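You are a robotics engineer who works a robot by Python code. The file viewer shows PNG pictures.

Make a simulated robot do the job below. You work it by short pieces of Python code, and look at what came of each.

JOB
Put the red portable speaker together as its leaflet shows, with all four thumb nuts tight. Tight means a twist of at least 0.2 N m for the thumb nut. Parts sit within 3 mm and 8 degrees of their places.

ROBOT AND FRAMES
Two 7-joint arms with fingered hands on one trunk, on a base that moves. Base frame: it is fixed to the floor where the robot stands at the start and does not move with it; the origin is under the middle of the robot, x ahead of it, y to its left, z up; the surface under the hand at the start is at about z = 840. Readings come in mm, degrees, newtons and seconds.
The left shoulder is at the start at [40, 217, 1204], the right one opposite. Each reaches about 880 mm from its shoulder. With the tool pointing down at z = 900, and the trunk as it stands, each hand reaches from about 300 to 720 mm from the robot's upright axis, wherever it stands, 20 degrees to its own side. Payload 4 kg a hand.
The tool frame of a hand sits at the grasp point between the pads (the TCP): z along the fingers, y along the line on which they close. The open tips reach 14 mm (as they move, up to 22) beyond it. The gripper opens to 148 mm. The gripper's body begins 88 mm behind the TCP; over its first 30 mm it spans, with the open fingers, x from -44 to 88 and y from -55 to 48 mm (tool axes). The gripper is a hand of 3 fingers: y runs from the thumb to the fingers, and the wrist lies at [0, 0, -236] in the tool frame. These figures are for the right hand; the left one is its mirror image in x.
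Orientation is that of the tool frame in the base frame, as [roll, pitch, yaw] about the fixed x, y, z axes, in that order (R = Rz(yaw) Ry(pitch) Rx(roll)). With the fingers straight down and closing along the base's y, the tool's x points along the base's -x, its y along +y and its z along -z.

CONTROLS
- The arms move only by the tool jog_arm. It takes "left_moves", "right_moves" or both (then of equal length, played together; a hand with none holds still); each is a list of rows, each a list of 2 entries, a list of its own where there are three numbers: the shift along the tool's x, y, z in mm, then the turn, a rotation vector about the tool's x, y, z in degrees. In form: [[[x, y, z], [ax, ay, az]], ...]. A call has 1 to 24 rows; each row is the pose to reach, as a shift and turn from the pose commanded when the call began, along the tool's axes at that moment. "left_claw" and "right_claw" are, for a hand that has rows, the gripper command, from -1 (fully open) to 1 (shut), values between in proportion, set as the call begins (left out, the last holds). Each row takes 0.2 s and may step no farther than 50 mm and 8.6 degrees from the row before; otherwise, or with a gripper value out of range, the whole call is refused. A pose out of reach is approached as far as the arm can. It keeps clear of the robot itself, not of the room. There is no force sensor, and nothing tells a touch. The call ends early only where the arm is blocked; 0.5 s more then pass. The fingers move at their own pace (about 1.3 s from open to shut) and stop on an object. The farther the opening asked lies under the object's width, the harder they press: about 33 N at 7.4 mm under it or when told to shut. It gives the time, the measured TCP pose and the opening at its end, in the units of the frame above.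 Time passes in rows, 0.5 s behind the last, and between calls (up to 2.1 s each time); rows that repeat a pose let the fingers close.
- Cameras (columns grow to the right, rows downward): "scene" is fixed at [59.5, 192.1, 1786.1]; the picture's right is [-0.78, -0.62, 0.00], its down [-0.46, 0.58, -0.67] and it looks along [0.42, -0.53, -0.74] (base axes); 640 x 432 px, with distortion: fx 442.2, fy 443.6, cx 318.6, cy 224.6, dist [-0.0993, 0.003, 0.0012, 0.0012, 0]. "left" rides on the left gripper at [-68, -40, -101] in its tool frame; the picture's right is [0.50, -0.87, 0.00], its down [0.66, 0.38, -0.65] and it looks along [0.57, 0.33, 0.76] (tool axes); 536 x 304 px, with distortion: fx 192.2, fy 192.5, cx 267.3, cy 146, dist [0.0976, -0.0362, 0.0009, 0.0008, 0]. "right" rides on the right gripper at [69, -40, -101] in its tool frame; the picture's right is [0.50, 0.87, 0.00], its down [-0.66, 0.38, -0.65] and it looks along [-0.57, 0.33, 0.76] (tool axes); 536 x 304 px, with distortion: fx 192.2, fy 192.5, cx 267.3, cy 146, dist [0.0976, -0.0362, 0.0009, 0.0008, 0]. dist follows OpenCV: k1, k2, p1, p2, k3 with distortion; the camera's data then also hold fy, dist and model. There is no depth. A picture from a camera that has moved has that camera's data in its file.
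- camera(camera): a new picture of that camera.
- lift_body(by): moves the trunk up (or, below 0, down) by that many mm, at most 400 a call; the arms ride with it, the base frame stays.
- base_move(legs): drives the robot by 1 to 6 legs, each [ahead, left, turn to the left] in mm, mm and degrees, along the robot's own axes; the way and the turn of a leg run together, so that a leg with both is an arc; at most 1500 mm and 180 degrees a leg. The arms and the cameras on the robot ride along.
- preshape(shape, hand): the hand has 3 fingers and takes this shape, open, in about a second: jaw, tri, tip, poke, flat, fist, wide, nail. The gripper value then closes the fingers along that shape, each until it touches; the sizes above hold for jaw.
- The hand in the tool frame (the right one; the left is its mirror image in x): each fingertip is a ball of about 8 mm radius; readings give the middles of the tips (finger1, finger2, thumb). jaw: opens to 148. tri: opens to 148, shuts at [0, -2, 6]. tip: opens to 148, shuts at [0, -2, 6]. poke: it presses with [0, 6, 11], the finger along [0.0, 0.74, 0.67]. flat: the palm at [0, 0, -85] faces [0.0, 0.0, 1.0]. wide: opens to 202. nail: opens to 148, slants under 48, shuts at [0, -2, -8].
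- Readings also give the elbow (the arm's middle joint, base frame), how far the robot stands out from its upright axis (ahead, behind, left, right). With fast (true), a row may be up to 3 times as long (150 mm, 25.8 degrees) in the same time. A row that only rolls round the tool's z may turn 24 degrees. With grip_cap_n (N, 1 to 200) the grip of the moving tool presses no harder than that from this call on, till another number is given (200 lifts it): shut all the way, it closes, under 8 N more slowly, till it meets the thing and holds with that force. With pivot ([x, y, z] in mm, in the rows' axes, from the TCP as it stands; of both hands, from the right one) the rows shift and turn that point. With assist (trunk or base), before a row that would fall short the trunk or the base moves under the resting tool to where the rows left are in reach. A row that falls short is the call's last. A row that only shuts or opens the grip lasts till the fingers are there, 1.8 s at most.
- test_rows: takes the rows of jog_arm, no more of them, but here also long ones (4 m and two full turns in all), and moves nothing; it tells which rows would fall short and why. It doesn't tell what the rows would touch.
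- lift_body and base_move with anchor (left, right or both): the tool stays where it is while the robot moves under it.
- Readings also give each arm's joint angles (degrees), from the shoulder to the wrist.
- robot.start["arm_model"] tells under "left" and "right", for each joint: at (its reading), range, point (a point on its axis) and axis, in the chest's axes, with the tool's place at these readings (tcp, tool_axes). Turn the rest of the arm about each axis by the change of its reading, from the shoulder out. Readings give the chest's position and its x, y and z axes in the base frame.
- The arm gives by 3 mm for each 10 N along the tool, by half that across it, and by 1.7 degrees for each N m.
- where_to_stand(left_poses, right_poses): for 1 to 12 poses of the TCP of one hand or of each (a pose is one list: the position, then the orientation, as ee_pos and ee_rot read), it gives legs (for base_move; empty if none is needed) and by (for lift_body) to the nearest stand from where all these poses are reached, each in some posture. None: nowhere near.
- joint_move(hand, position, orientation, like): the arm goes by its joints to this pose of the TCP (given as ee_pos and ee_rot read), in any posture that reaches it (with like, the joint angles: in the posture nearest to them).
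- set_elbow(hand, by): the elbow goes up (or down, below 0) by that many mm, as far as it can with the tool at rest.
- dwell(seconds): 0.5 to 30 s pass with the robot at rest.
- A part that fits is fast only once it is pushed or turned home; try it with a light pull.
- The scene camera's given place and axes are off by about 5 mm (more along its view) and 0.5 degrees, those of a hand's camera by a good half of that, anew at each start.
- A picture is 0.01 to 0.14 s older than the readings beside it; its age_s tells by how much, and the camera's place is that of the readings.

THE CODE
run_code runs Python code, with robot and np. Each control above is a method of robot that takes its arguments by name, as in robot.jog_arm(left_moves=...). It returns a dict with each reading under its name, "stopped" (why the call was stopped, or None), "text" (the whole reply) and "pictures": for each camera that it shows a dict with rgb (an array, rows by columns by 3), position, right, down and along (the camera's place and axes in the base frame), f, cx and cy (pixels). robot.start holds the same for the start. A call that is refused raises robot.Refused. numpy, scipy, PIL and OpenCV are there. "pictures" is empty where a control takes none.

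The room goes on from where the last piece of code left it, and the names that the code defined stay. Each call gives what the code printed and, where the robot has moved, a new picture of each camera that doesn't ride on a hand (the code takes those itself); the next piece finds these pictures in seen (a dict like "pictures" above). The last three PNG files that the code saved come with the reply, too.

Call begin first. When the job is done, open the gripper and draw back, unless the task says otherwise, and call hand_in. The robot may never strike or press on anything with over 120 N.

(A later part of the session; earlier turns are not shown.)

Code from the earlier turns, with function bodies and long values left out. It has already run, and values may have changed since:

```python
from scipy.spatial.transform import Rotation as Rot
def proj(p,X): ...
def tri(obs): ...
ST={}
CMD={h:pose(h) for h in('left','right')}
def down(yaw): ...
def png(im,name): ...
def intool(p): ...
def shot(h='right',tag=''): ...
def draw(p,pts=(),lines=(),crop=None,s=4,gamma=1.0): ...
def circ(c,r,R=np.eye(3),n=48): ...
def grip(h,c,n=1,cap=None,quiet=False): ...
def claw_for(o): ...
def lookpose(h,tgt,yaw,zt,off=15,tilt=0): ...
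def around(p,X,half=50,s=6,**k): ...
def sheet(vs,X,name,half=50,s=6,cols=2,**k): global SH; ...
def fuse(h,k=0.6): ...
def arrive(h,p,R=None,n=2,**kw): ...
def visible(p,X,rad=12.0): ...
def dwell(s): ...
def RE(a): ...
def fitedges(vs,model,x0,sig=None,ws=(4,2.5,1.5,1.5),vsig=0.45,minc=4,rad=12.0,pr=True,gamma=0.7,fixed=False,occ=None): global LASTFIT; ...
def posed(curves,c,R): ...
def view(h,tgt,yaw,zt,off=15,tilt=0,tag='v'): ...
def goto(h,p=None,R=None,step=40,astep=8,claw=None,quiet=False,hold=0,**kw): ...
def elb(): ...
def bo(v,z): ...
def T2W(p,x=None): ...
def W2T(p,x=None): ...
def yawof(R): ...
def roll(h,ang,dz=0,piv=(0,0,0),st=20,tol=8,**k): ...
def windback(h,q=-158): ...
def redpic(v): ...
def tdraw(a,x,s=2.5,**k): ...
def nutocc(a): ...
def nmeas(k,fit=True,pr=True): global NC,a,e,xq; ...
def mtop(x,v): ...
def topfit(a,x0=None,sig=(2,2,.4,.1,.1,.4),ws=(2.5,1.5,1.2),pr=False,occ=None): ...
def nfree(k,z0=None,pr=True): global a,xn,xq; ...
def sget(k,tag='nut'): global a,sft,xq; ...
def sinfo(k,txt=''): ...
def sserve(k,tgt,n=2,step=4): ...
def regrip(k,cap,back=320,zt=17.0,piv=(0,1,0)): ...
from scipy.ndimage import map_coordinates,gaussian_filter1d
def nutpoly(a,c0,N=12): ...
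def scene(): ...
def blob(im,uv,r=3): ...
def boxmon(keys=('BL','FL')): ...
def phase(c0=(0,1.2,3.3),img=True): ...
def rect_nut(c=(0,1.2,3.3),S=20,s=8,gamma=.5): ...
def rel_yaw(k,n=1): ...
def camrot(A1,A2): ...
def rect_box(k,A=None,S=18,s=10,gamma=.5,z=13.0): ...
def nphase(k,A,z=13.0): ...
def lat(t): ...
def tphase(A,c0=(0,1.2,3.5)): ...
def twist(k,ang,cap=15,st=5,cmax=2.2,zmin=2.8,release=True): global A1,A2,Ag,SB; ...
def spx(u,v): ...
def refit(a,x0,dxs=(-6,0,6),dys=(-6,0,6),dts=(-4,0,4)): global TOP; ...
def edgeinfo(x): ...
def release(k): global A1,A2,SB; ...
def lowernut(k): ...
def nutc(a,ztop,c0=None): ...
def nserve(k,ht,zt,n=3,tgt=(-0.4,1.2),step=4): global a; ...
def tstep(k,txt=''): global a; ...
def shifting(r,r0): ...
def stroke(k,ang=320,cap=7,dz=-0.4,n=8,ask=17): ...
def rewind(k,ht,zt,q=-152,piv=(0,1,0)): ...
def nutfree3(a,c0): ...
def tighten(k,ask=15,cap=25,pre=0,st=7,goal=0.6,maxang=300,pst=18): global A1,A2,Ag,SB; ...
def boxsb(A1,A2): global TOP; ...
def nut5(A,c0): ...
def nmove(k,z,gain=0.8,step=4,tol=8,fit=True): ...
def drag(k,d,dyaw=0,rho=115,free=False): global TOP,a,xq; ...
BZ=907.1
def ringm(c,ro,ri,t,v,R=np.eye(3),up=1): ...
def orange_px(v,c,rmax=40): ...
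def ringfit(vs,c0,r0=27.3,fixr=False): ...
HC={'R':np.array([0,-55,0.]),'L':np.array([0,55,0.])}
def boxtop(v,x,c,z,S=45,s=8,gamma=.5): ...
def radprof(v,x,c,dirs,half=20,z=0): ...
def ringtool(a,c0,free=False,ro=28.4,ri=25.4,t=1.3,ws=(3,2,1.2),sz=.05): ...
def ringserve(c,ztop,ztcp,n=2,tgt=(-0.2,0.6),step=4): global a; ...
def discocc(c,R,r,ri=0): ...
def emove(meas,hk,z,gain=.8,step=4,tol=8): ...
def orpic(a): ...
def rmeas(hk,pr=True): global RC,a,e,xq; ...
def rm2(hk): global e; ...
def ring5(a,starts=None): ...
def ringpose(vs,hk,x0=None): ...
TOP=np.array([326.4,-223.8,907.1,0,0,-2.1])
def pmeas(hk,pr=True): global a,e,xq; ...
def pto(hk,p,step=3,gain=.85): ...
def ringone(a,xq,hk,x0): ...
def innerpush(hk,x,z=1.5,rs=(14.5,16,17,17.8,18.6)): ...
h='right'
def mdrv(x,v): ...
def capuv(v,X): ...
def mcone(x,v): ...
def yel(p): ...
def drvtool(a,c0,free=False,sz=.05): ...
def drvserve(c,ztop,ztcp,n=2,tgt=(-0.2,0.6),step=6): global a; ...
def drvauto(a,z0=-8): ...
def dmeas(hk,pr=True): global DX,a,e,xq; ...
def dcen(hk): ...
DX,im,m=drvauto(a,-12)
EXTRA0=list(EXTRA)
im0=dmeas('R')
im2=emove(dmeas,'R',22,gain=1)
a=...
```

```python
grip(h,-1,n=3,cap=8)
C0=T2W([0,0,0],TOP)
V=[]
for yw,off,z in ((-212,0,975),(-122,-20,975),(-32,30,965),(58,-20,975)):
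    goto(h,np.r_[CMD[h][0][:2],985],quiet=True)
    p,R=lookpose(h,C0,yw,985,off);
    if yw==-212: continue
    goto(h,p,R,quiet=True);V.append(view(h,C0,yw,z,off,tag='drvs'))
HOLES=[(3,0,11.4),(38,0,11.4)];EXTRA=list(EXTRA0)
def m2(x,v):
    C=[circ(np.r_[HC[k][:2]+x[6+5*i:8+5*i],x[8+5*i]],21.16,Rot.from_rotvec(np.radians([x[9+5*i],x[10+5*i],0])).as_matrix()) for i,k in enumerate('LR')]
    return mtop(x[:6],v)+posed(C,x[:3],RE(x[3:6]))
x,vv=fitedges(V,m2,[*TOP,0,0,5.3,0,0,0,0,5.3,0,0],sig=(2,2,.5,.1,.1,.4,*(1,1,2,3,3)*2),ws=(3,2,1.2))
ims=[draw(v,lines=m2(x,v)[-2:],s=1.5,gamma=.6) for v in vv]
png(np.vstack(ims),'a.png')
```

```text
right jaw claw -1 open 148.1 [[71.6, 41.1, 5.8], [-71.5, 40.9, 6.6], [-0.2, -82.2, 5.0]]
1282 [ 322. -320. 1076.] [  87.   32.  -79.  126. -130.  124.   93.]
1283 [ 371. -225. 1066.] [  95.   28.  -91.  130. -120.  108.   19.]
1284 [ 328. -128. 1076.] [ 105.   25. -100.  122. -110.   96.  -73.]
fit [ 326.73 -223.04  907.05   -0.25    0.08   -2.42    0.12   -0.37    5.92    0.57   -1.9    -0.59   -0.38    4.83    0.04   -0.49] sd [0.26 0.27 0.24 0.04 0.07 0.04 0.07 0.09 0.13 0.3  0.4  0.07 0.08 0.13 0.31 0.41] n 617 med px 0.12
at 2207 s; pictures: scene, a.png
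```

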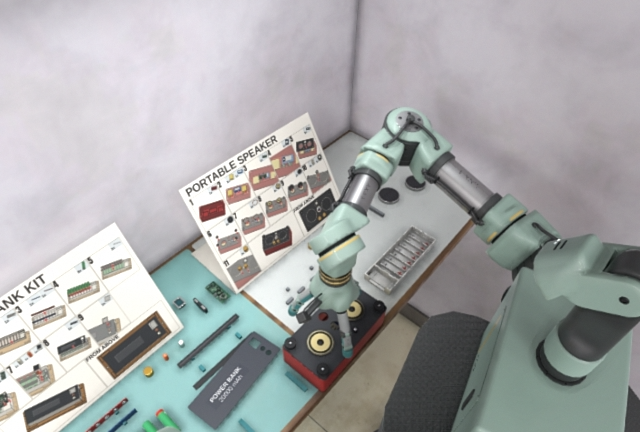

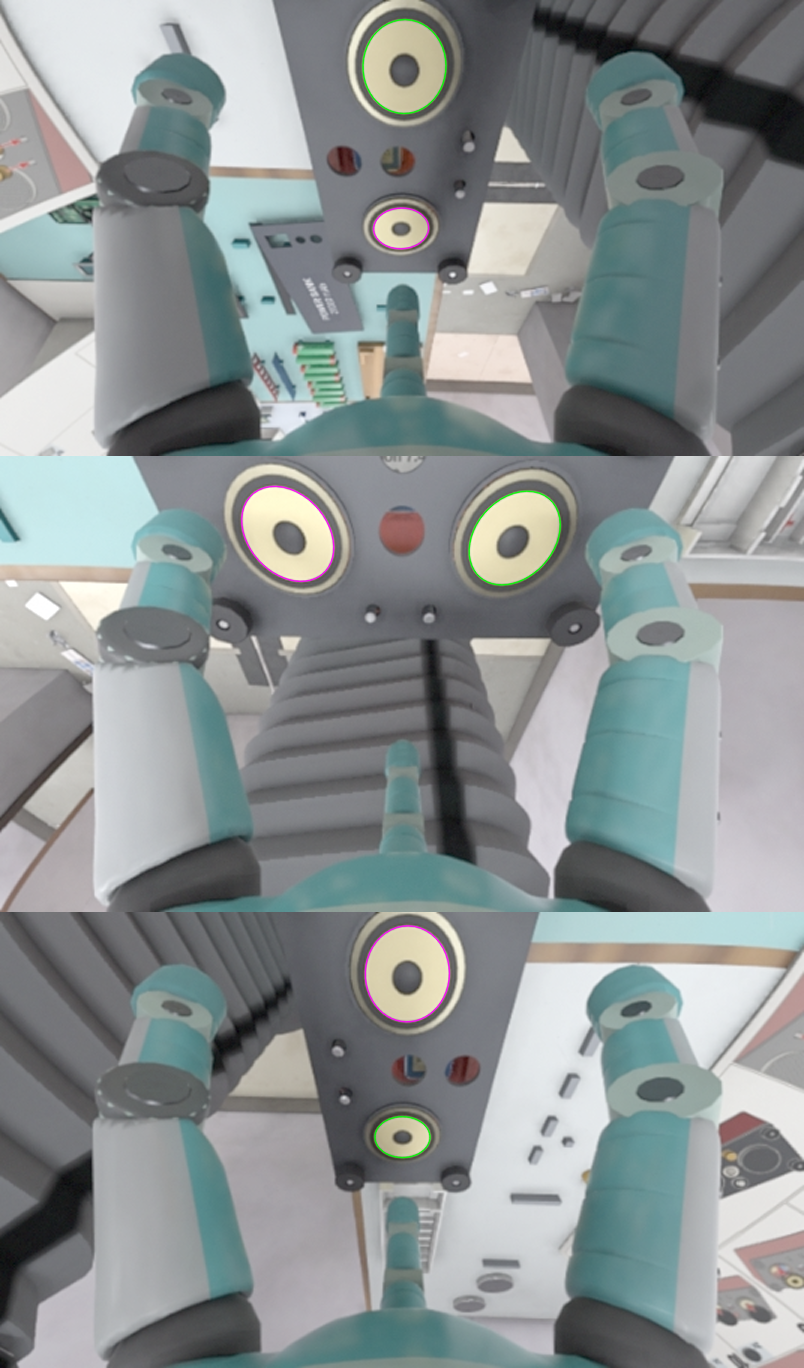

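```python
EXTRA=EXTRA0+[circ([-0.5,-55.1,5.0],21.16,n=30)];HOLES=[(3,0,11.4),(38,0,11.4)]
W=T2W(HC['L'],TOP)
goto(h,[W[0],W[1],985],down(-32),quiet=True);goto(h,[W[0],W[1],975],down(-122),quiet=True)
a=arrive(h,[W[0],W[1],BZ+42],down(-122),step=10)
DX=np.array([0,0,36,0,0.]);dmeas('L');print(dcen('L'))
emove(dmeas,'L',29);print(dcen('L'))
grip(h,claw_for(33),n=2,cap=8)
for z in (24,21,19):
    goto(h,np.r_[CMD[h][0][:2],BZ+z],step=2,quiet=True,tol=20);a=shot(h);print(z,'tcp',(a['tp']-[0,0,BZ]).round(1),'lag',(a['tp']-CMD[h][0]).round(1))
for i in range(3):
    goto(h,CMD[h][0]+[-1,0,0],step=1,quiet=True,tol=20);a=shot(h);print('tcp',(a['tp']-[0,0,BZ]).round(1),'lag',(a['tp']-CMD[h][0]).round(1),a['tips'].tolist())
    if a['tp'][2]-BZ<19.5: break
goto(h,CMD[h][0]+[0,0,14],step=4,quiet=True);grip(h,claw_for(90),cap=8)
goto(h,CMD[h][0]+[0,0,6],quiet=True);DX[2]=35;im=dmeas('L');print(dcen('L'))
png(draw(a,crop=(168,5,368,165),s=5,gamma=.6),'a.png')
```

```text
arrive right [ 328.  -168.8  948.1] err [-0.4  0.  -1. ] [-0.1 -0.1  0.2] q [  84.   20.  -81.  117. -135.  123.   96.]
tcp - hole [-0.58 -0.06 40.96] | in tool [-0.2 -0.2 35.4  1.5 -0.5] 49 lag [-0.4  0.  -1. ] box d [-0.5  0.4 -0.1 -0.2] n 84 tips z [5.8 6.6 5. ] 148.1
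[ 0.3 -0.4  6. ]
tcp - hole [-0.25  0.95 29.73] | in tool [ 1.1 -0.5 24.1  1.5 -0.6] 49 lag [-0.   0.8 -0.3] box d [ 0.1  0.2 -0.3  0. ] n 79 tips z [5.8 6.6 5. ] 148.1
[ 0.2 -0.7  6.3]
right jaw claw 0.554 open 33.5 [[19.6, 11.9, 5.5], [-20.2, 12.6, 4.6], [-0.2, -25.1, 6.1]]
24 tcp [ 329.9 -168.    23.9] lag [ 1.   0.8 -0.1]
21 tcp [ 328.2 -166.9   19.9] lag [-0.7  1.9 -1.1]
19 tcp [ 328.1 -167.6   20.2] lag [-0.8  1.2  1.2]
tcp [ 327.6 -167.7   19.9] lag [-0.2  1.1  0.9] [[20.8, 12.1, 6.8], [-21.2, 11.8, 4.8], [0.2, -23.8, 6.4]]
tcp [ 326.9 -168.6   19.4] lag [0.1 0.2 0.4] [[20.8, 12.1, 6.8], [-20.8, 12.8, 5.8], [0.2, -23.8, 6.4]]
right jaw claw -0.216 open 89.4 [[46.2, 25.9, 5.4], [-44.3, 26.7, 6.0], [-1.1, -53.2, 5.7]]
tcp - hole [-1.49  0.58 38.69] | in tool [-0.7 -1.3 32.8  0.5  0.7] 49 lag [ 0.3  0.1 -0.3] box d [-0.2 -0.   0.8 -0.2] n 74 tips z [5.4 6.3 5.7] 89.7
[0.4 0.1 5.3]
at 2225 s; pictures: scene, a.png
```

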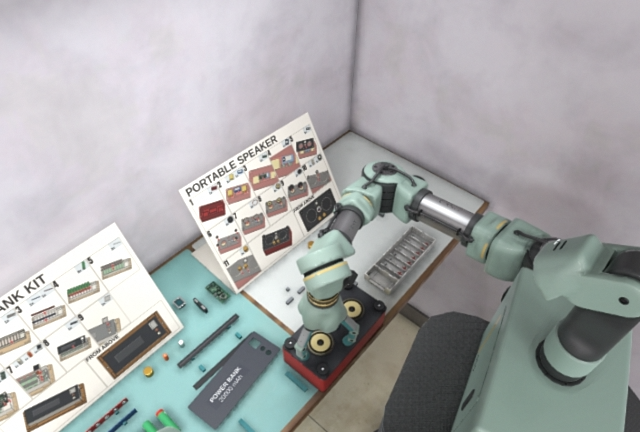

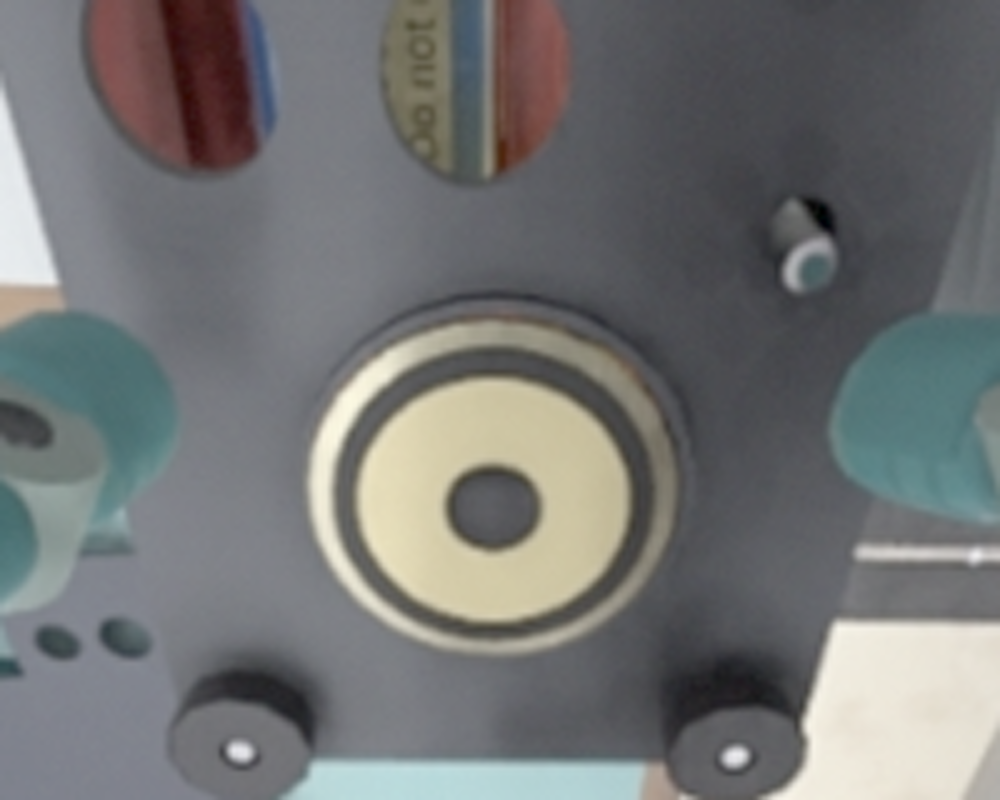

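```python
goto(h,[330,-200,990],down(-122),quiet=True)
for p,yw in (([380,-400,990],-140),([430,-560,975],-170),([470,-690,930],-200)):
    goto(h,p,down(yw),quiet=True);print(p,elb(),np.array(ST['right_joint angles']).round(0))
    if elb()<95: break
V=[]
fuse(h,.8)
goto(h,[487,-708,885],down(-200),quiet=True,hold=2);V.append(shot(h,'g1'));print(elb())
goto(h,[487,-708,895],down(-100),quiet=True,hold=2);V.append(shot(h,'g1'));print(elb())
goto(h,[460,-720,895],down(-200),quiet=True,hold=1)
goto(h,[400,-740,875],down(-200),quiet=True,hold=2);V.append(shot(h,'g1'));print(elb())
sheet(V,[487,-708,845],'a.png',half=50,s=6,gamma=.6)
png(draw(V[-1],s=2,gamma=.8),'b.png')
```

```text
[380, -400, 990] 231 [  89.   57.  -78.  123. -128.  124.   83.]
[430, -560, 975] 168 [  86.   73.  -78.  105. -131.  121.   80.]
[470, -690, 930] 160 [  79.   75.  -76.   79. -130.  113.   86.]
171
170
125
at 2240 s; pictures: scene, a.png, b.png
```

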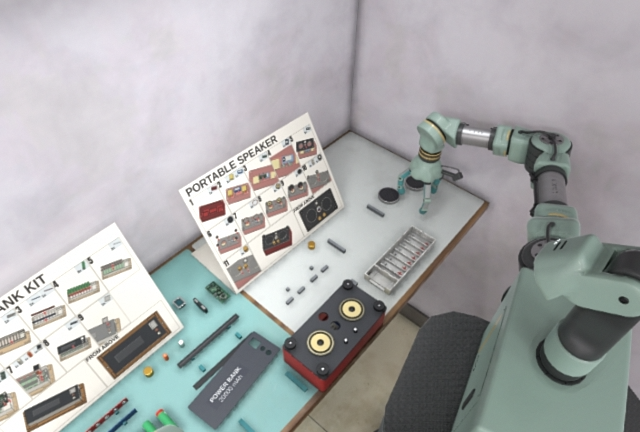

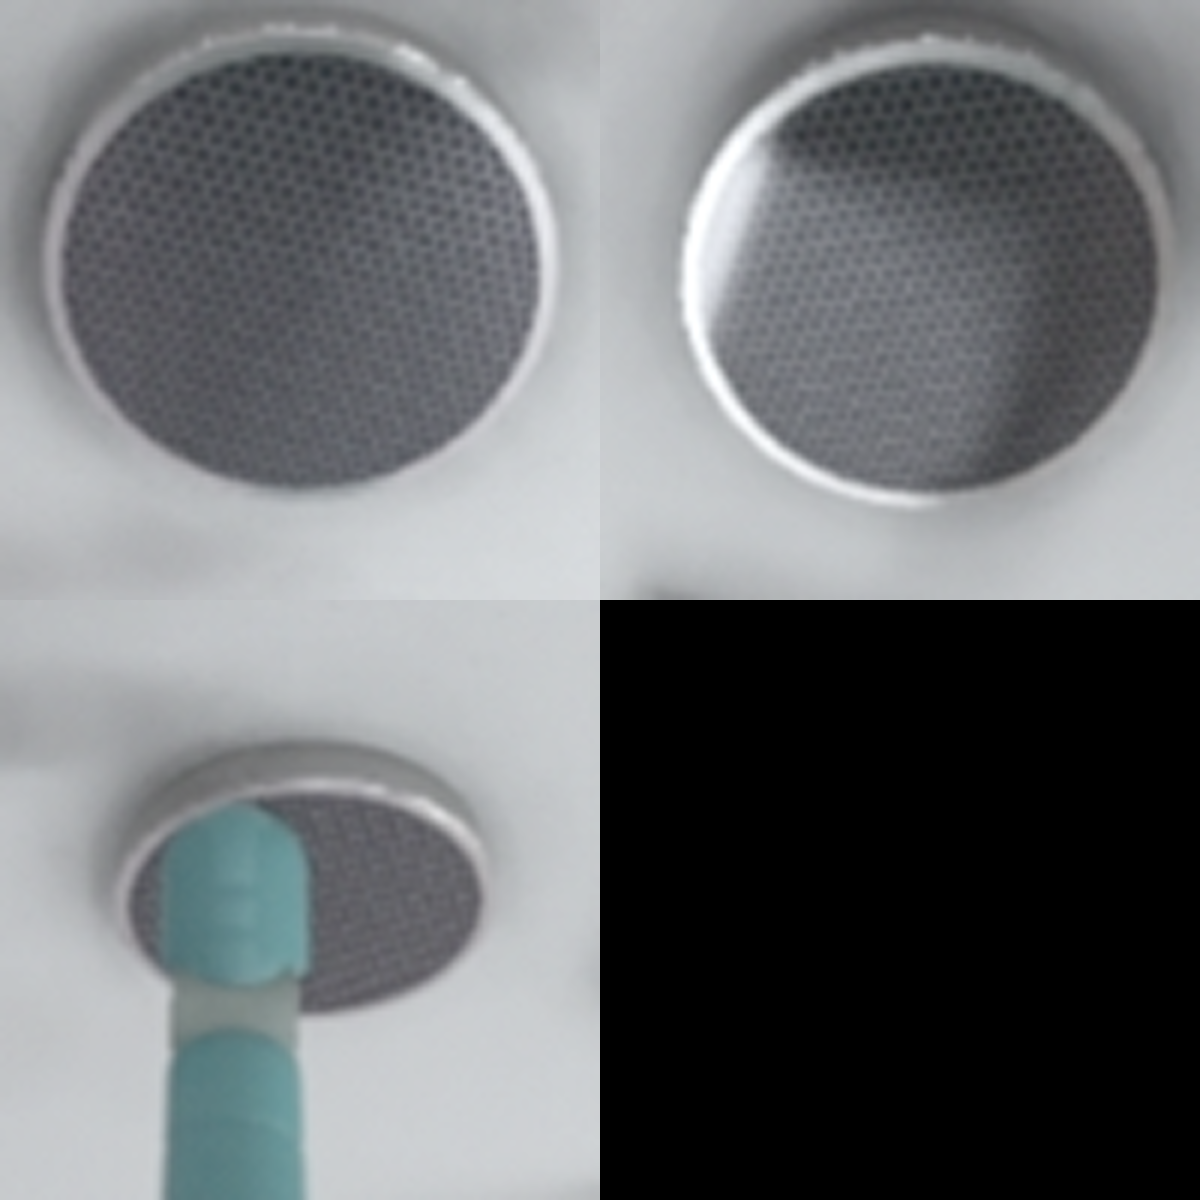

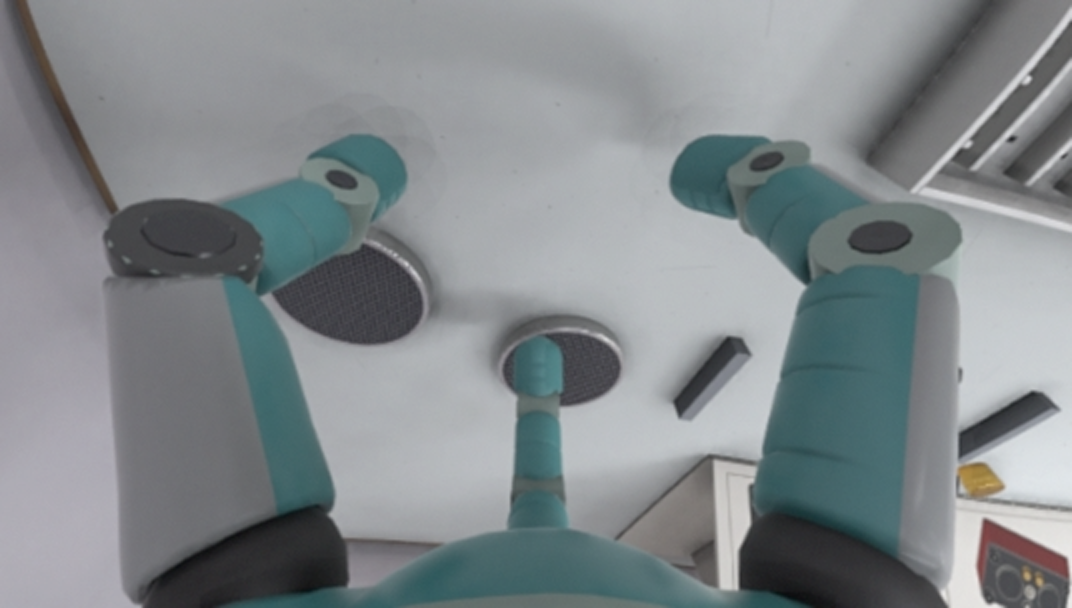

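```python
def mgr(x,v):
    c=np.array(x[:3]);u=v['position']-c;az=np.arctan2(u[1],u[0]);s=np.linspace(-np.pi/2,np.pi/2,26)[1:-1]
    f=lambda r,an,z:np.c_[r*np.cos(an),r*np.sin(an),np.full(len(an),z)]+c
    return [circ(c,x[3]),f(x[4],az+s*.8,-x[5]),f(x[4],az+np.pi+s,-.6)]
X,er=tri([(V[0],np.array(SH['o'][0])+np.array([301,270])/6),(V[1],np.array(SH['o'][1])+np.array([330,277])/6),(V[2],np.array(SH['o'][2])+np.array([305,300])/6)]);print(X,er)
x,vv=fitedges(V,mgr,[*X,32,34,9],sig=(3,3,3,2,2,2),ws=(3,2,1.2))
ims=[around(v,x[:3],50,6,gamma=.7,lines=mgr(x,v))[0] for v in vv]
png(np.hstack(ims),'a.png');G1=x.copy()
```

```text
[ 484.1 -709.9  844.5] [1.5, 3.2, 2.2]
fit [ 484.8  -710.47  847.97   32.35   32.75   14.13] sd [0.34 0.29 0.52 0.12 0.14 0.33] n 208 med px 0.25
at 2240 s; pictures: a.png
```

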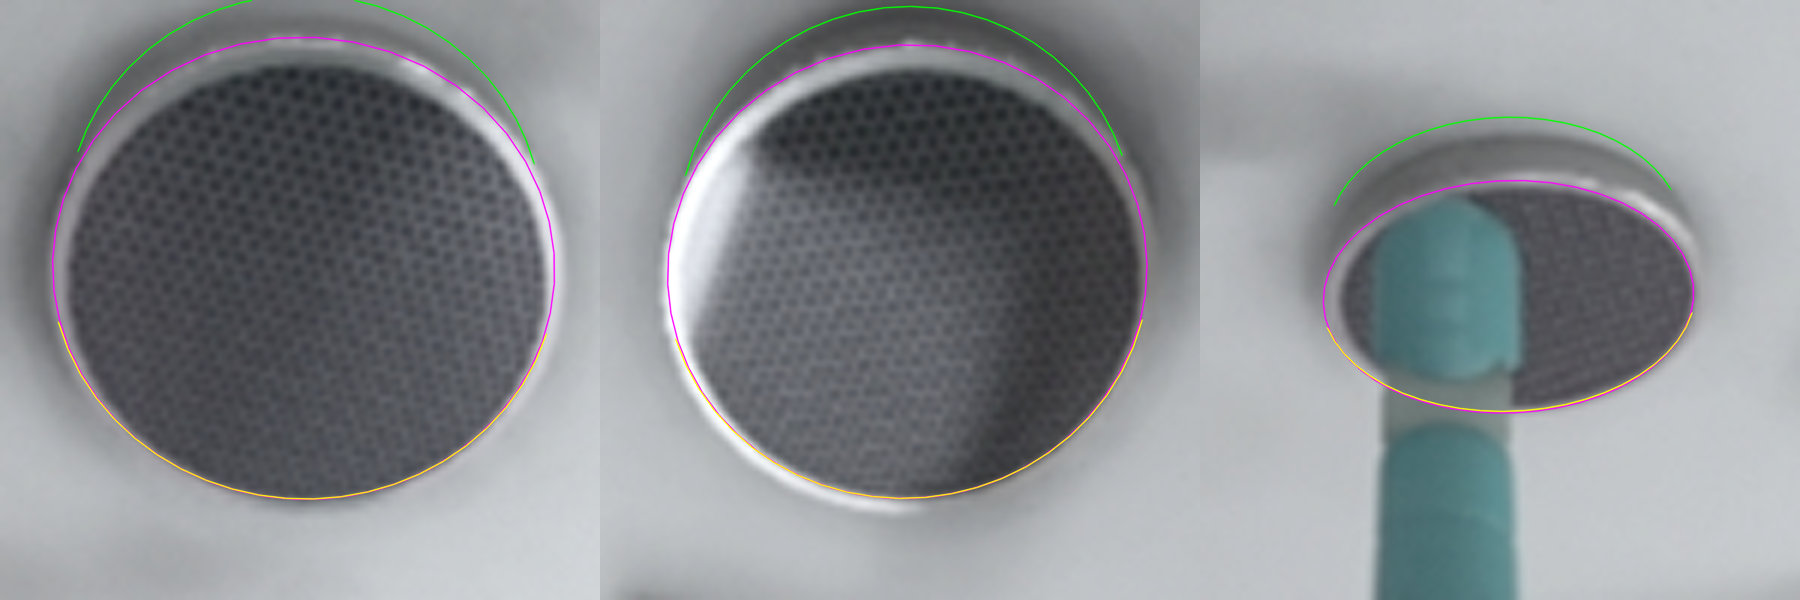

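```python
def mmesh(x,v): return [circ(x[:3],x[3])]
x,vv=fitedges(V,mmesh,[485.3,-710.5,849,30.8],sig=(3,3,3,2),ws=(1.5,1.2,1.2),minc=12)
G1=x.copy()
L=lambda v,r,hh:[circ(x[:3],x[3]),circ(x[:3]-[0,0,hh],r),circ(x[:3]-[0,0,.5],r)]
ims=[around(v,x[:3],50,6,gamma=.7,lines=L(v,33.6,9.5))[0] for v in vv]
png(np.hstack(ims),'a.png')
```

```text
fit [ 484.62 -709.6   848.75   30.88] sd [0.34 0.29 0.52 0.11] n 131 med px 0.07
at 2240 s; pictures: a.png
```

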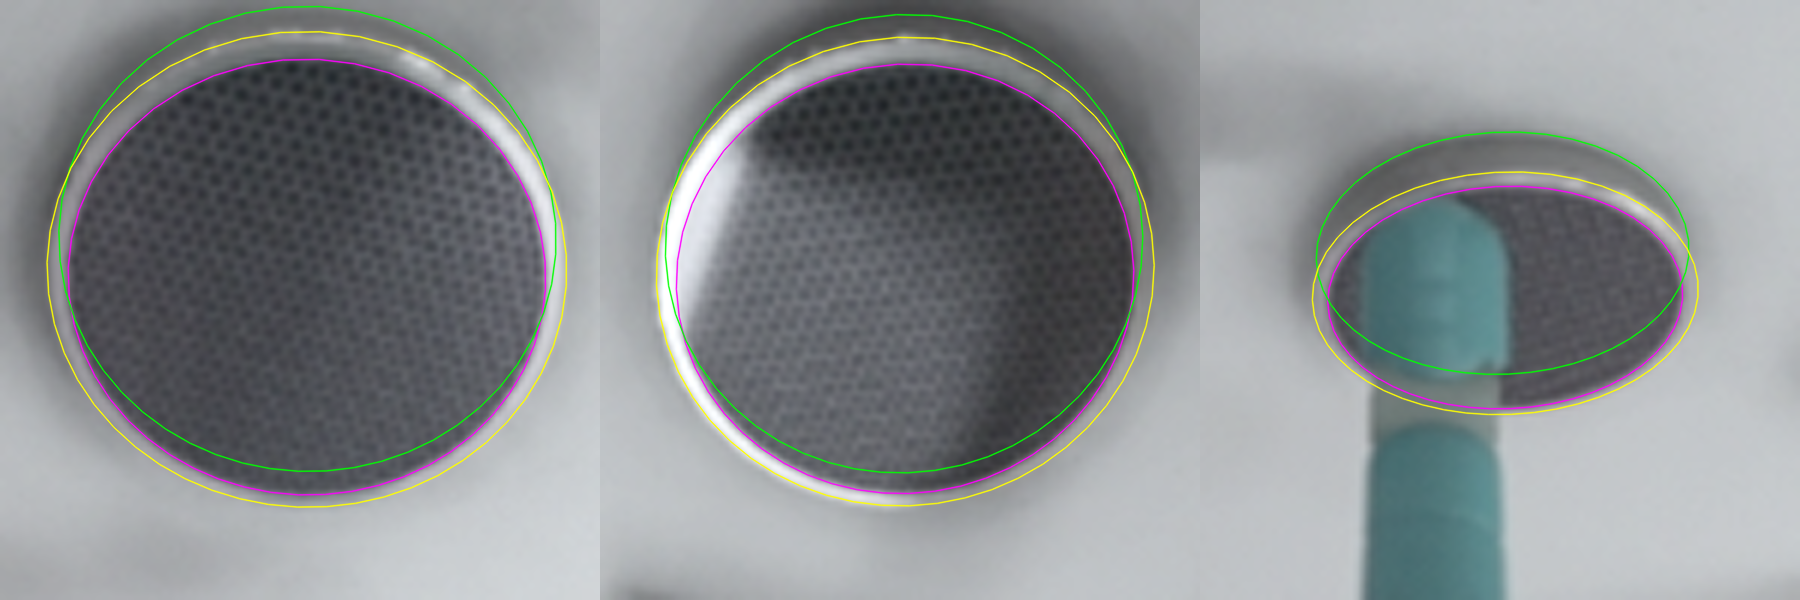

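```python
def mmesh2(x,v): return [circ(x[:3],30.88,Rot.from_rotvec(np.radians([x[3],x[4],0])).as_matrix())]
def grtool(a,c0,free=False,sz=.05,ws=(1.8,1.2,1.2)):
    pt=intool(a)
    x,_=fitedges([pt],mmesh2,[*c0[:3],*(c0[3:5] if len(c0)>3 else (0,0))],sig=(3,3,3 if free else sz,*((6,6) if free else (.05,.05))),ws=ws,rad=9.0,pr=False,minc=10)
    return x,draw(pt,lines=mmesh2(x,pt),crop=(188,65,348,195),s=4,gamma=.7),LASTFIT['n']
def grauto(a,c0,free=True):
    """coarse search for dark-inside/bright-outside circle, then the fine fit"""
    pt=intool(a);g=np.asarray(a['rgb']).astype(float).mean(2);best=None
    R=Rot.from_rotvec(np.radians([*(c0[3:5] if len(c0)>3 else (0,0)),0])).as_matrix()
    for dx in np.arange(-5,5.1,1):
        for dy in np.arange(-5,5.1,1):
            c=np.array(c0[:3])+[dx,dy,0];X=circ(c,30.88,R);ok=visible(pt,X,9.0)
            ui=proj(pt,circ(c,29.6,R))[ok];uo=proj(pt,circ(c,32.0,R))[ok]
            s=np.clip(map_coordinates(g,uo.T[::-1],order=1)-map_coordinates(g,ui.T[::-1],order=1),-40,40).mean()
            if best is None or s>best[0]: best=(s,c)
    return grtool(a,[*best[1],*(c0[3:5] if len(c0)>3 else (0,0))],free=free)
def grserve(c,ztop,ztcp,n=2,tgt=(-0.2,0.6),step=6):
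    global a
    for i in range(n+1):
        a=shot(h);c0=(np.array([c[0],c[1],ztop])-a['tp'])@a['tR'];x,im,m=grauto(a,c0,False)
        d=a['tR']@np.r_[x[:2]-tgt,0];d[2]=ztcp-a['tp'][2]
        if i==n or np.abs(d).max()<0.5 or m<20: break
        goto(h,CMD[h][0]+d*[.85,.85,.9],quiet=True,step=step)
    print('grille in tool',x[:3].round(1),'n',m,'tcp',a['tp'].round(1),'lag',(a['tp']-CMD[h][0]).round(1),'tips',a['tips'].round(1).tolist());return x,im
goto(h,[440,-725,890],down(-170),quiet=True)
a=arrive(h,[G1[0],G1[1],880],down(-132),step=20)
grip(h,claw_for(80),cap=6)
x,im1=grserve(G1,848.75,866)
x,im2=grserve(G1,848.75,856.5)
for i in range(5):
    goto(h,CMD[h][0]+[0,0,-1.2],quiet=True);a=shot(h);x,im2,m=grtool(a,x,free=True)
    print('tcp',a['tp'].round(1),'lag',(a['tp']-CMD[h][0]).round(1),x.round(1),m,a['tips'][:,2])
    if (a['tp']-CMD[h][0])[2]>1.3: break
png(np.hstack([im1,im2]),'a.png')
```

```text
arrive right [ 484.7 -708.8  879.4] err [ 0.   0.8 -0.6] [0.3 0.2 0.2] q [  76.   72.  -80.   70. -125.  103.   18.]
right jaw claw -0.081 open 78.6 [[40.9, 23.9, 5.4], [-41.2, 24.0, 6.2], [0.3, -48.7, 6.6]]
grille in tool [-0.5  0.8 17.2] n 49 tcp [ 485.1 -710.4  865.9] lag [ 0.3  1.3 -0.4] tips [[40.9, 23.9, 5.4], [-41.2, 24.0, 6.2], [-0.3, -48.3, 5.6]]
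grille in tool [-0.8  1.4  7.5] n 49 tcp [ 485.1 -711.5  856.2] lag [-0.  -0.  -0.2] tips [[40.9, 23.9, 5.4], [-41.2, 24.0, 6.2], [-0.3, -48.3, 5.6]]
tcp [ 484.7 -711.   856. ] lag [-0.3  0.5  0.8] [-0.9  1.4  6.3  0.5  0.2] 49 [5.4 6.2 5.6]
tcp [ 484.7 -710.1  854.8] lag [-0.3  1.4  0.8] [-0.2  0.9  5.6  0.5  0.4] 49 [5.4 5.7 5.6]
tcp [ 484.5 -710.   854.7] lag [-0.6  1.5  1.9] [-0.3  0.6  5.3  0.6  0.4] 49 [5.4 5.7 5.6]
at 2249 s; pictures: scene, a.png
```

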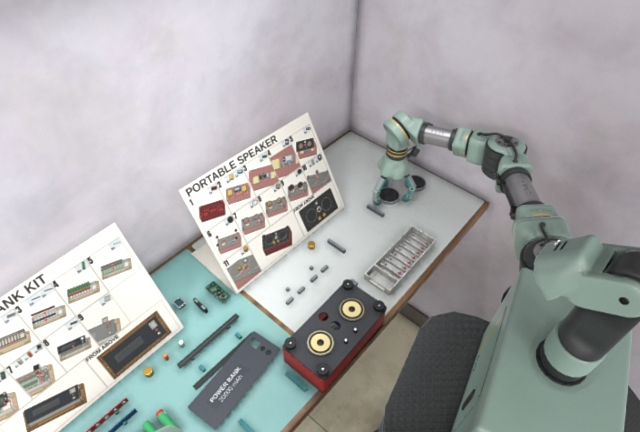

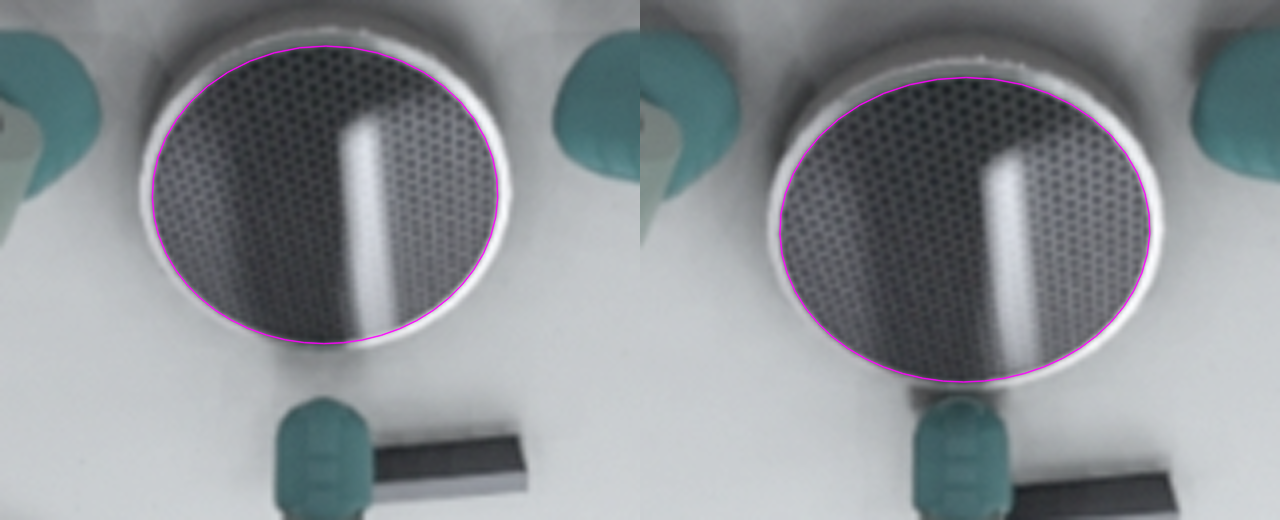

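```python
grip(h,claw_for(71),cap=6)
grip(h,claw_for(62),n=3,cap=6)
a=shot(h);x,im1,m=grtool(a,x,free=True);print(x.round(1),m,(a['tp']-CMD[h][0]).round(1))
goto(h,CMD[h][0]+[0,0,8],step=3,quiet=True,hold=1)
a=shot(h);x,im2,m=grauto(a,x);print(x.round(1),m,a['opening'],a['tips'].tolist(),a['tp'])
for i in range(2):
    dwell(2);a=shot(h);x,im2,m=grauto(a,x);print(x.round(1),m,a['opening'],a['tips'].tolist())
png(np.hstack([im1,im2]),'a.png')
```

```text
right jaw claw 0.041 open 64.0 [[34.0, 18.8, 4.7], [-33.8, 18.3, 5.0], [-0.8, -40.0, 6.2]]
right jaw claw 0.162 open 63.1 [[33.5, 19.0, 6.4], [-33.8, 18.3, 5.0], [0.0, -39.3, 5.7]]
[0.  0.4 5.2 0.6 0.3] 45 [-0.6  1.3  2. ]
[-2.6  1.6  7.1  2.1  5.2] 34 59.7 [[31.8, 19.6, 5.1], [-30.9, 17.5, 5.8], [-0.5, -38.1, 6.0]] [ 484.9 -711.3  861.1]
[-2.1  1.2  8.   3.7  6.4] 45 60.3 [[32.4, 19.6, 6.4], [-33.4, 18.6, 5.7], [-0.3, -39.2, 5.9]]
[-2.1  1.4  8.2  3.5  6.2] 46 60.2 [[32.4, 19.6, 6.4], [-32.9, 18.7, 5.2], [-0.3, -39.2, 5.9]]
at 2257 s; pictures: scene, a.png
```

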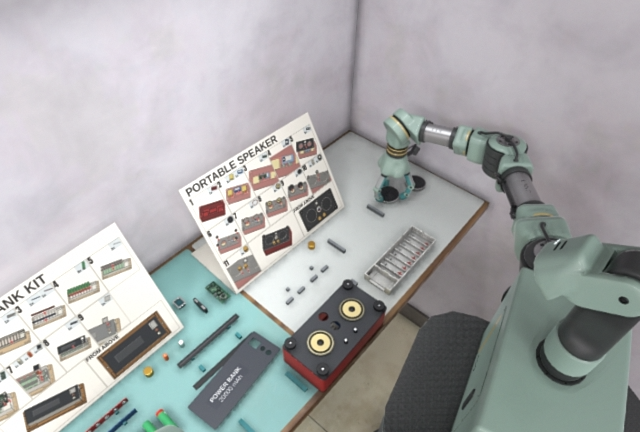

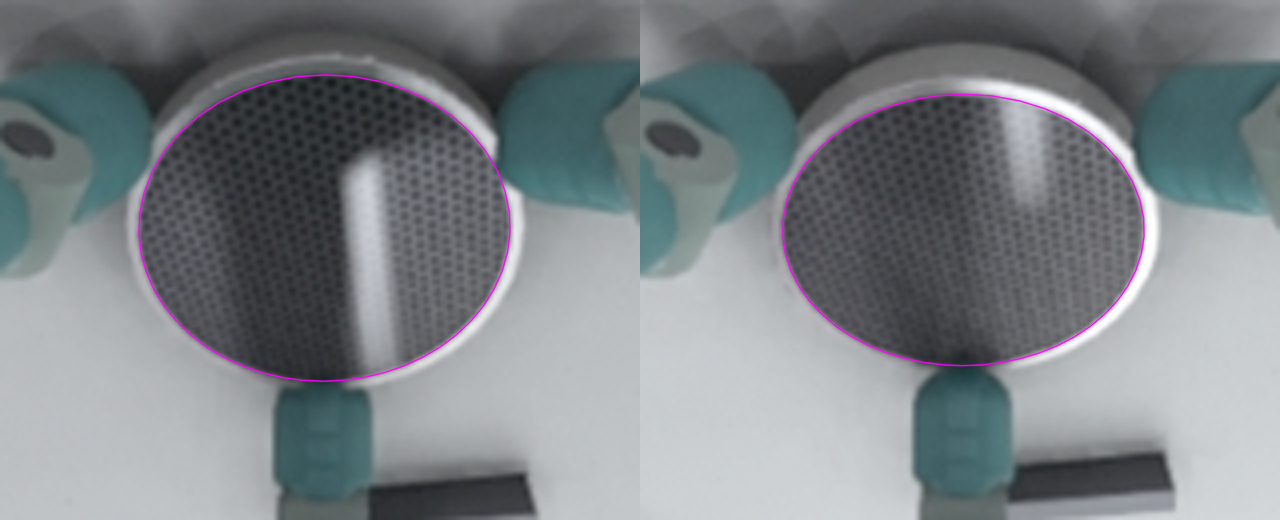

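```python
goto(h,CMD[h][0]+[0,0,-4],step=2,quiet=True,tol=20)
grip(h,claw_for(72),n=2,cap=6)
goto(h,CMD[h][0]+[0,0,2],quiet=True,tol=20)
x,im1=grserve(G1,848.75,857.5)
for i in range(6):
    goto(h,CMD[h][0]+[0,0,-1.5],quiet=True,tol=20);a=shot(h);x,im2,m=grtool(a,x,free=True)
    print('tcp',a['tp'].round(1),'lag',(a['tp']-CMD[h][0]).round(1),x.round(1),m,a['tips'].tolist())
    if (a['tp']-CMD[h][0])[2]>1.3: break
grip(h,claw_for(62),n=3,cap=5)
for i in range(3):
    goto(h,CMD[h][0]+[0,0,-2],quiet=True,tol=20);a=shot(h);x,im2,m=grtool(a,x,free=True)
    print('tcp',a['tp'].round(1),'lag',(a['tp']-CMD[h][0]).round(1),x.round(1),m,a['tips'].tolist(),a['opening'])
png(np.hstack([im1,im2]),'a.png')
```

```text
right jaw claw 0.027 open 71.1 [[38.1, 22.6, 6.5], [-37.8, 21.8, 5.8], [0.5, -44.3, 5.9]]
grille in tool [-0.4  0.9  9.3] n 49 tcp [ 484.9 -710.1  858.1] lag [-0.2  0.9  0.3] tips [[38.1, 22.6, 6.5], [-37.8, 21.8, 5.8], [0.5, -44.3, 5.9]]
tcp [ 485.4 -709.7  856.9] lag [0.3 1.4 0.7] [-1.5  1.7 11.   0.1 -2.7] 41 [[38.1, 22.6, 6.5], [-37.8, 21.8, 5.8], [0.5, -44.3, 5.9]]
tcp [ 485.3 -709.9  855.9] lag [0.2 1.2 1.2] [-1.8  1.8 10.1  1.9 -3.1] 39 [[38.1, 22.6, 6.5], [-37.8, 21.8, 5.8], [0.5, -44.3, 5.9]]
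tcp [ 485.  -709.7  855.7] lag [-0.1  1.4  2.5] [0.3 1.1 5.7 0.5 0.3] 47 [[38.1, 20.8, 6.8], [-37.8, 21.8, 5.8], [0.5, -44.3, 5.9]]
right jaw claw 0.162 open 62.5 [[33.9, 19.1, 6.2], [-33.5, 19.2, 5.6], [0.0, -39.7, 5.9]]
tcp [ 485.  -709.1  853.9] lag [-0.1  1.9  2.7] [-0.2  0.6  5.   0.4  0.4] 46 [[34.4, 18.3, 5.0], [-34.3, 18.9, 5.4], [0.5, -38.5, 4.6]] 63.5
tcp [ 484.9 -709.   853.9] lag [-0.2  2.1  4.6] [-0.1  0.6  5.   0.3  0.4] 46 [[34.4, 18.3, 5.0], [-34.3, 18.9, 5.4], [0.5, -38.5, 4.6]] 63.5
tcp [ 485.  -709.3  854.3] lag [-0.1  1.7  7.1] [-0.   0.4  4.8  0.2  0.5] 43 [[33.9, 18.4, 4.8], [-34.3, 18.9, 5.4], [0.5, -38.5, 4.6]] 63.6
at 2264 s; pictures: scene, a.png
```

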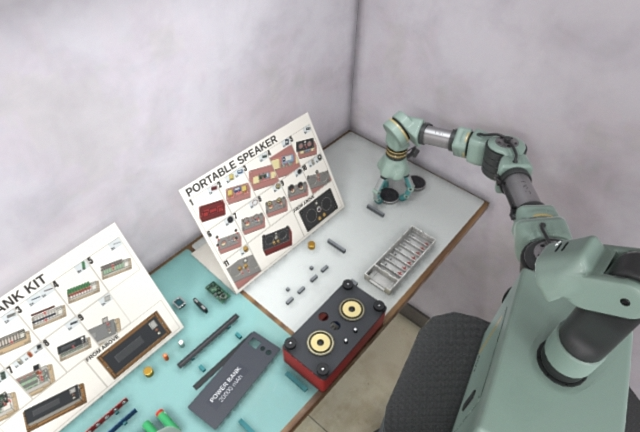

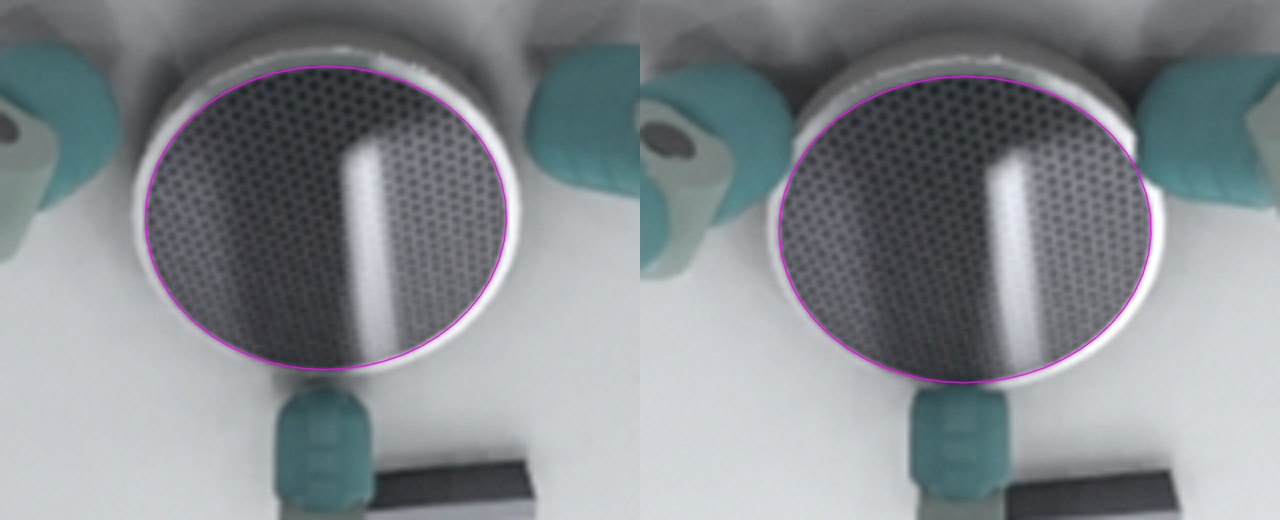

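```python
goto(h,CMD[h][0]+[0,0,4],step=2,quiet=True,tol=20)
for i in range(5):
    goto(h,CMD[h][0]+[0,0,1.6],quiet=True,tol=20);a=shot(h);x,im2,m=grtool(a,x,free=True)
    print('tcp',a['tp'].round(1),'lag',(a['tp']-CMD[h][0]).round(1),x.round(1),m,a['tips'].tolist(),a['opening'])
    if np.hypot(x[3],x[4])>3: break
png(im2,'a.png')
```

```text
tcp [ 485.2 -709.4  854.5] lag [0.1 1.7 1.7] [0.1 0.6 4.8 0.3 0.5] 44 [[34.3, 19.0, 5.2], [-34.3, 18.9, 5.4], [-0.4, -37.7, 4.8]] 63.3
tcp [ 485.2 -709.6  854.8] lag [0.1 1.5 0.4] [0.1 0.7 5.  0.6 0.6] 44 [[34.3, 19.0, 5.2], [-34.0, 18.9, 5.2], [-0.4, -37.7, 4.8]] 63.1
tcp [ 485.3 -710.   855.7] lag [ 0.2  1.  -0.3] [-0.   0.7  5.1  0.7  0.8] 44 [[34.3, 19.0, 5.2], [-34.0, 18.9, 5.2], [-0.4, -37.7, 4.8]] 63.0
tcp [ 485.  -710.7  858. ] lag [-0.1  0.3  0.3] [-0.   0.7  5.1  0.7  0.8] 44 [[34.3, 19.0, 5.2], [-34.0, 18.9, 5.2], [-0.4, -37.7, 4.8]] 63.0
tcp [ 485.4 -710.7  858.8] lag [ 0.3  0.3 -0.4] [-0.   0.7  5.1  0.7  0.8] 44 [[34.3, 19.0, 5.2], [-34.0, 18.9, 5.2], [-0.4, -37.7, 4.8]] 63.0
at 2267 s; pictures: scene, a.png
```

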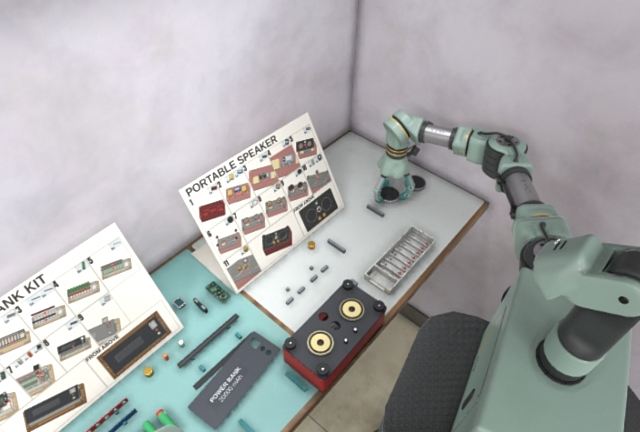

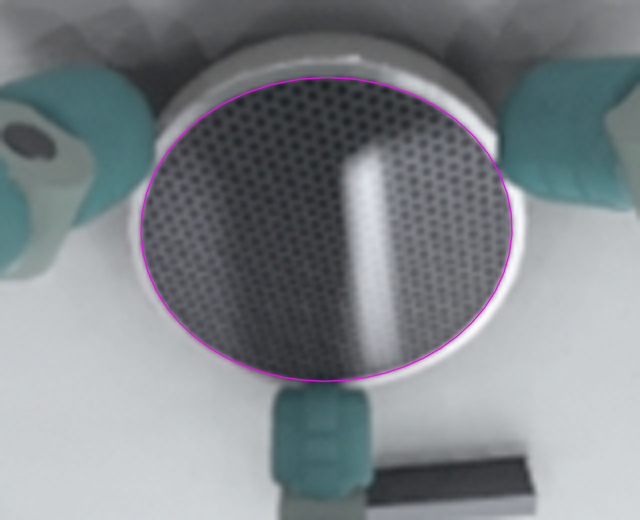

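```python
def gchk():
    global a,x
    a=shot(h);x,im,m=grtool(a,x,free=True);print('t',ST['clock'],'tcp',a['tp'].round(1),x.round(2),m,a['tips'].tolist(),a['opening']);return im
dwell(4);gchk()
goto(h,CMD[h][0]+[0,0,6],step=3,quiet=True);gchk()
goto(h,CMD[h][0]+[-40,0,0],step=15,quiet=True);gchk()
dwell(6);png(gchk(),'a.png')
```

```text
t 2271.2 tcp [ 485.6 -710.7  858.8] [-0.   0.7  5.2  0.8  0.6] 44 [[34.0, 17.9, 5.7], [-34.0, 18.9, 5.2], [-0.4, -37.7, 4.8]] 62.9
t 2272.1 tcp [ 484.  -709.5  865.1] [ 0.1  0.8  5.8  0.6 -0.5] 45 [[33.8, 19.0, 6.5], [-34.0, 18.9, 5.2], [0.2, -38.9, 6.6]] 62.6
t 2273.3 tcp [ 445.2 -708.9  864.8] [-1.1  0.4  7.1 -1.6 -4.5] 6 [[27.3, 16.3, 4.9], [-27.7, 15.5, 5.5], [0.1, -34.5, 5.3]] 56.0
t 2279.3 tcp [ 445.3 -709.   864.9] [-0.4 -0.9  7.  -2.7  4.4] 14 [[32.6, 19.5, 5.8], [-34.0, 19.5, 5.5], [0.5, -39.4, 6.1]] 61.5
at 2279 s; pictures: scene, a.png
```

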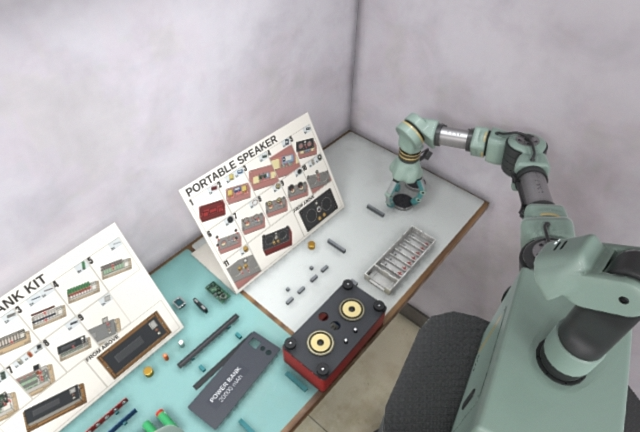

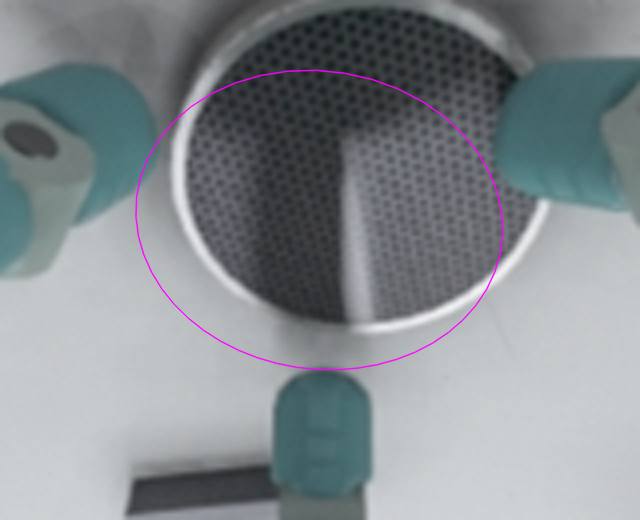

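```python
grip(h,claw_for(84),n=2,cap=8)
goto(h,CMD[h][0]+[0,-10,12],quiet=True)
a=shot(h);c0=(np.array([447,-722,848.75])-a['tp'])@a['tR'];x,im0,m=grauto(a,c0,False);x,im0,m=grauto(a,x,False);G1=a['tp']+a['tR']@x[:3];print(G1,m)
png(im0,'a.png')
```

```text
right jaw claw -0.135 open 83.7 [[43.0, 24.7, 5.9], [-42.9, 25.3, 6.0], [0.0, -49.3, 6.4]]
[ 442.2 -713.1  848.8] 17
at 2281 s; pictures: scene, a.png
```

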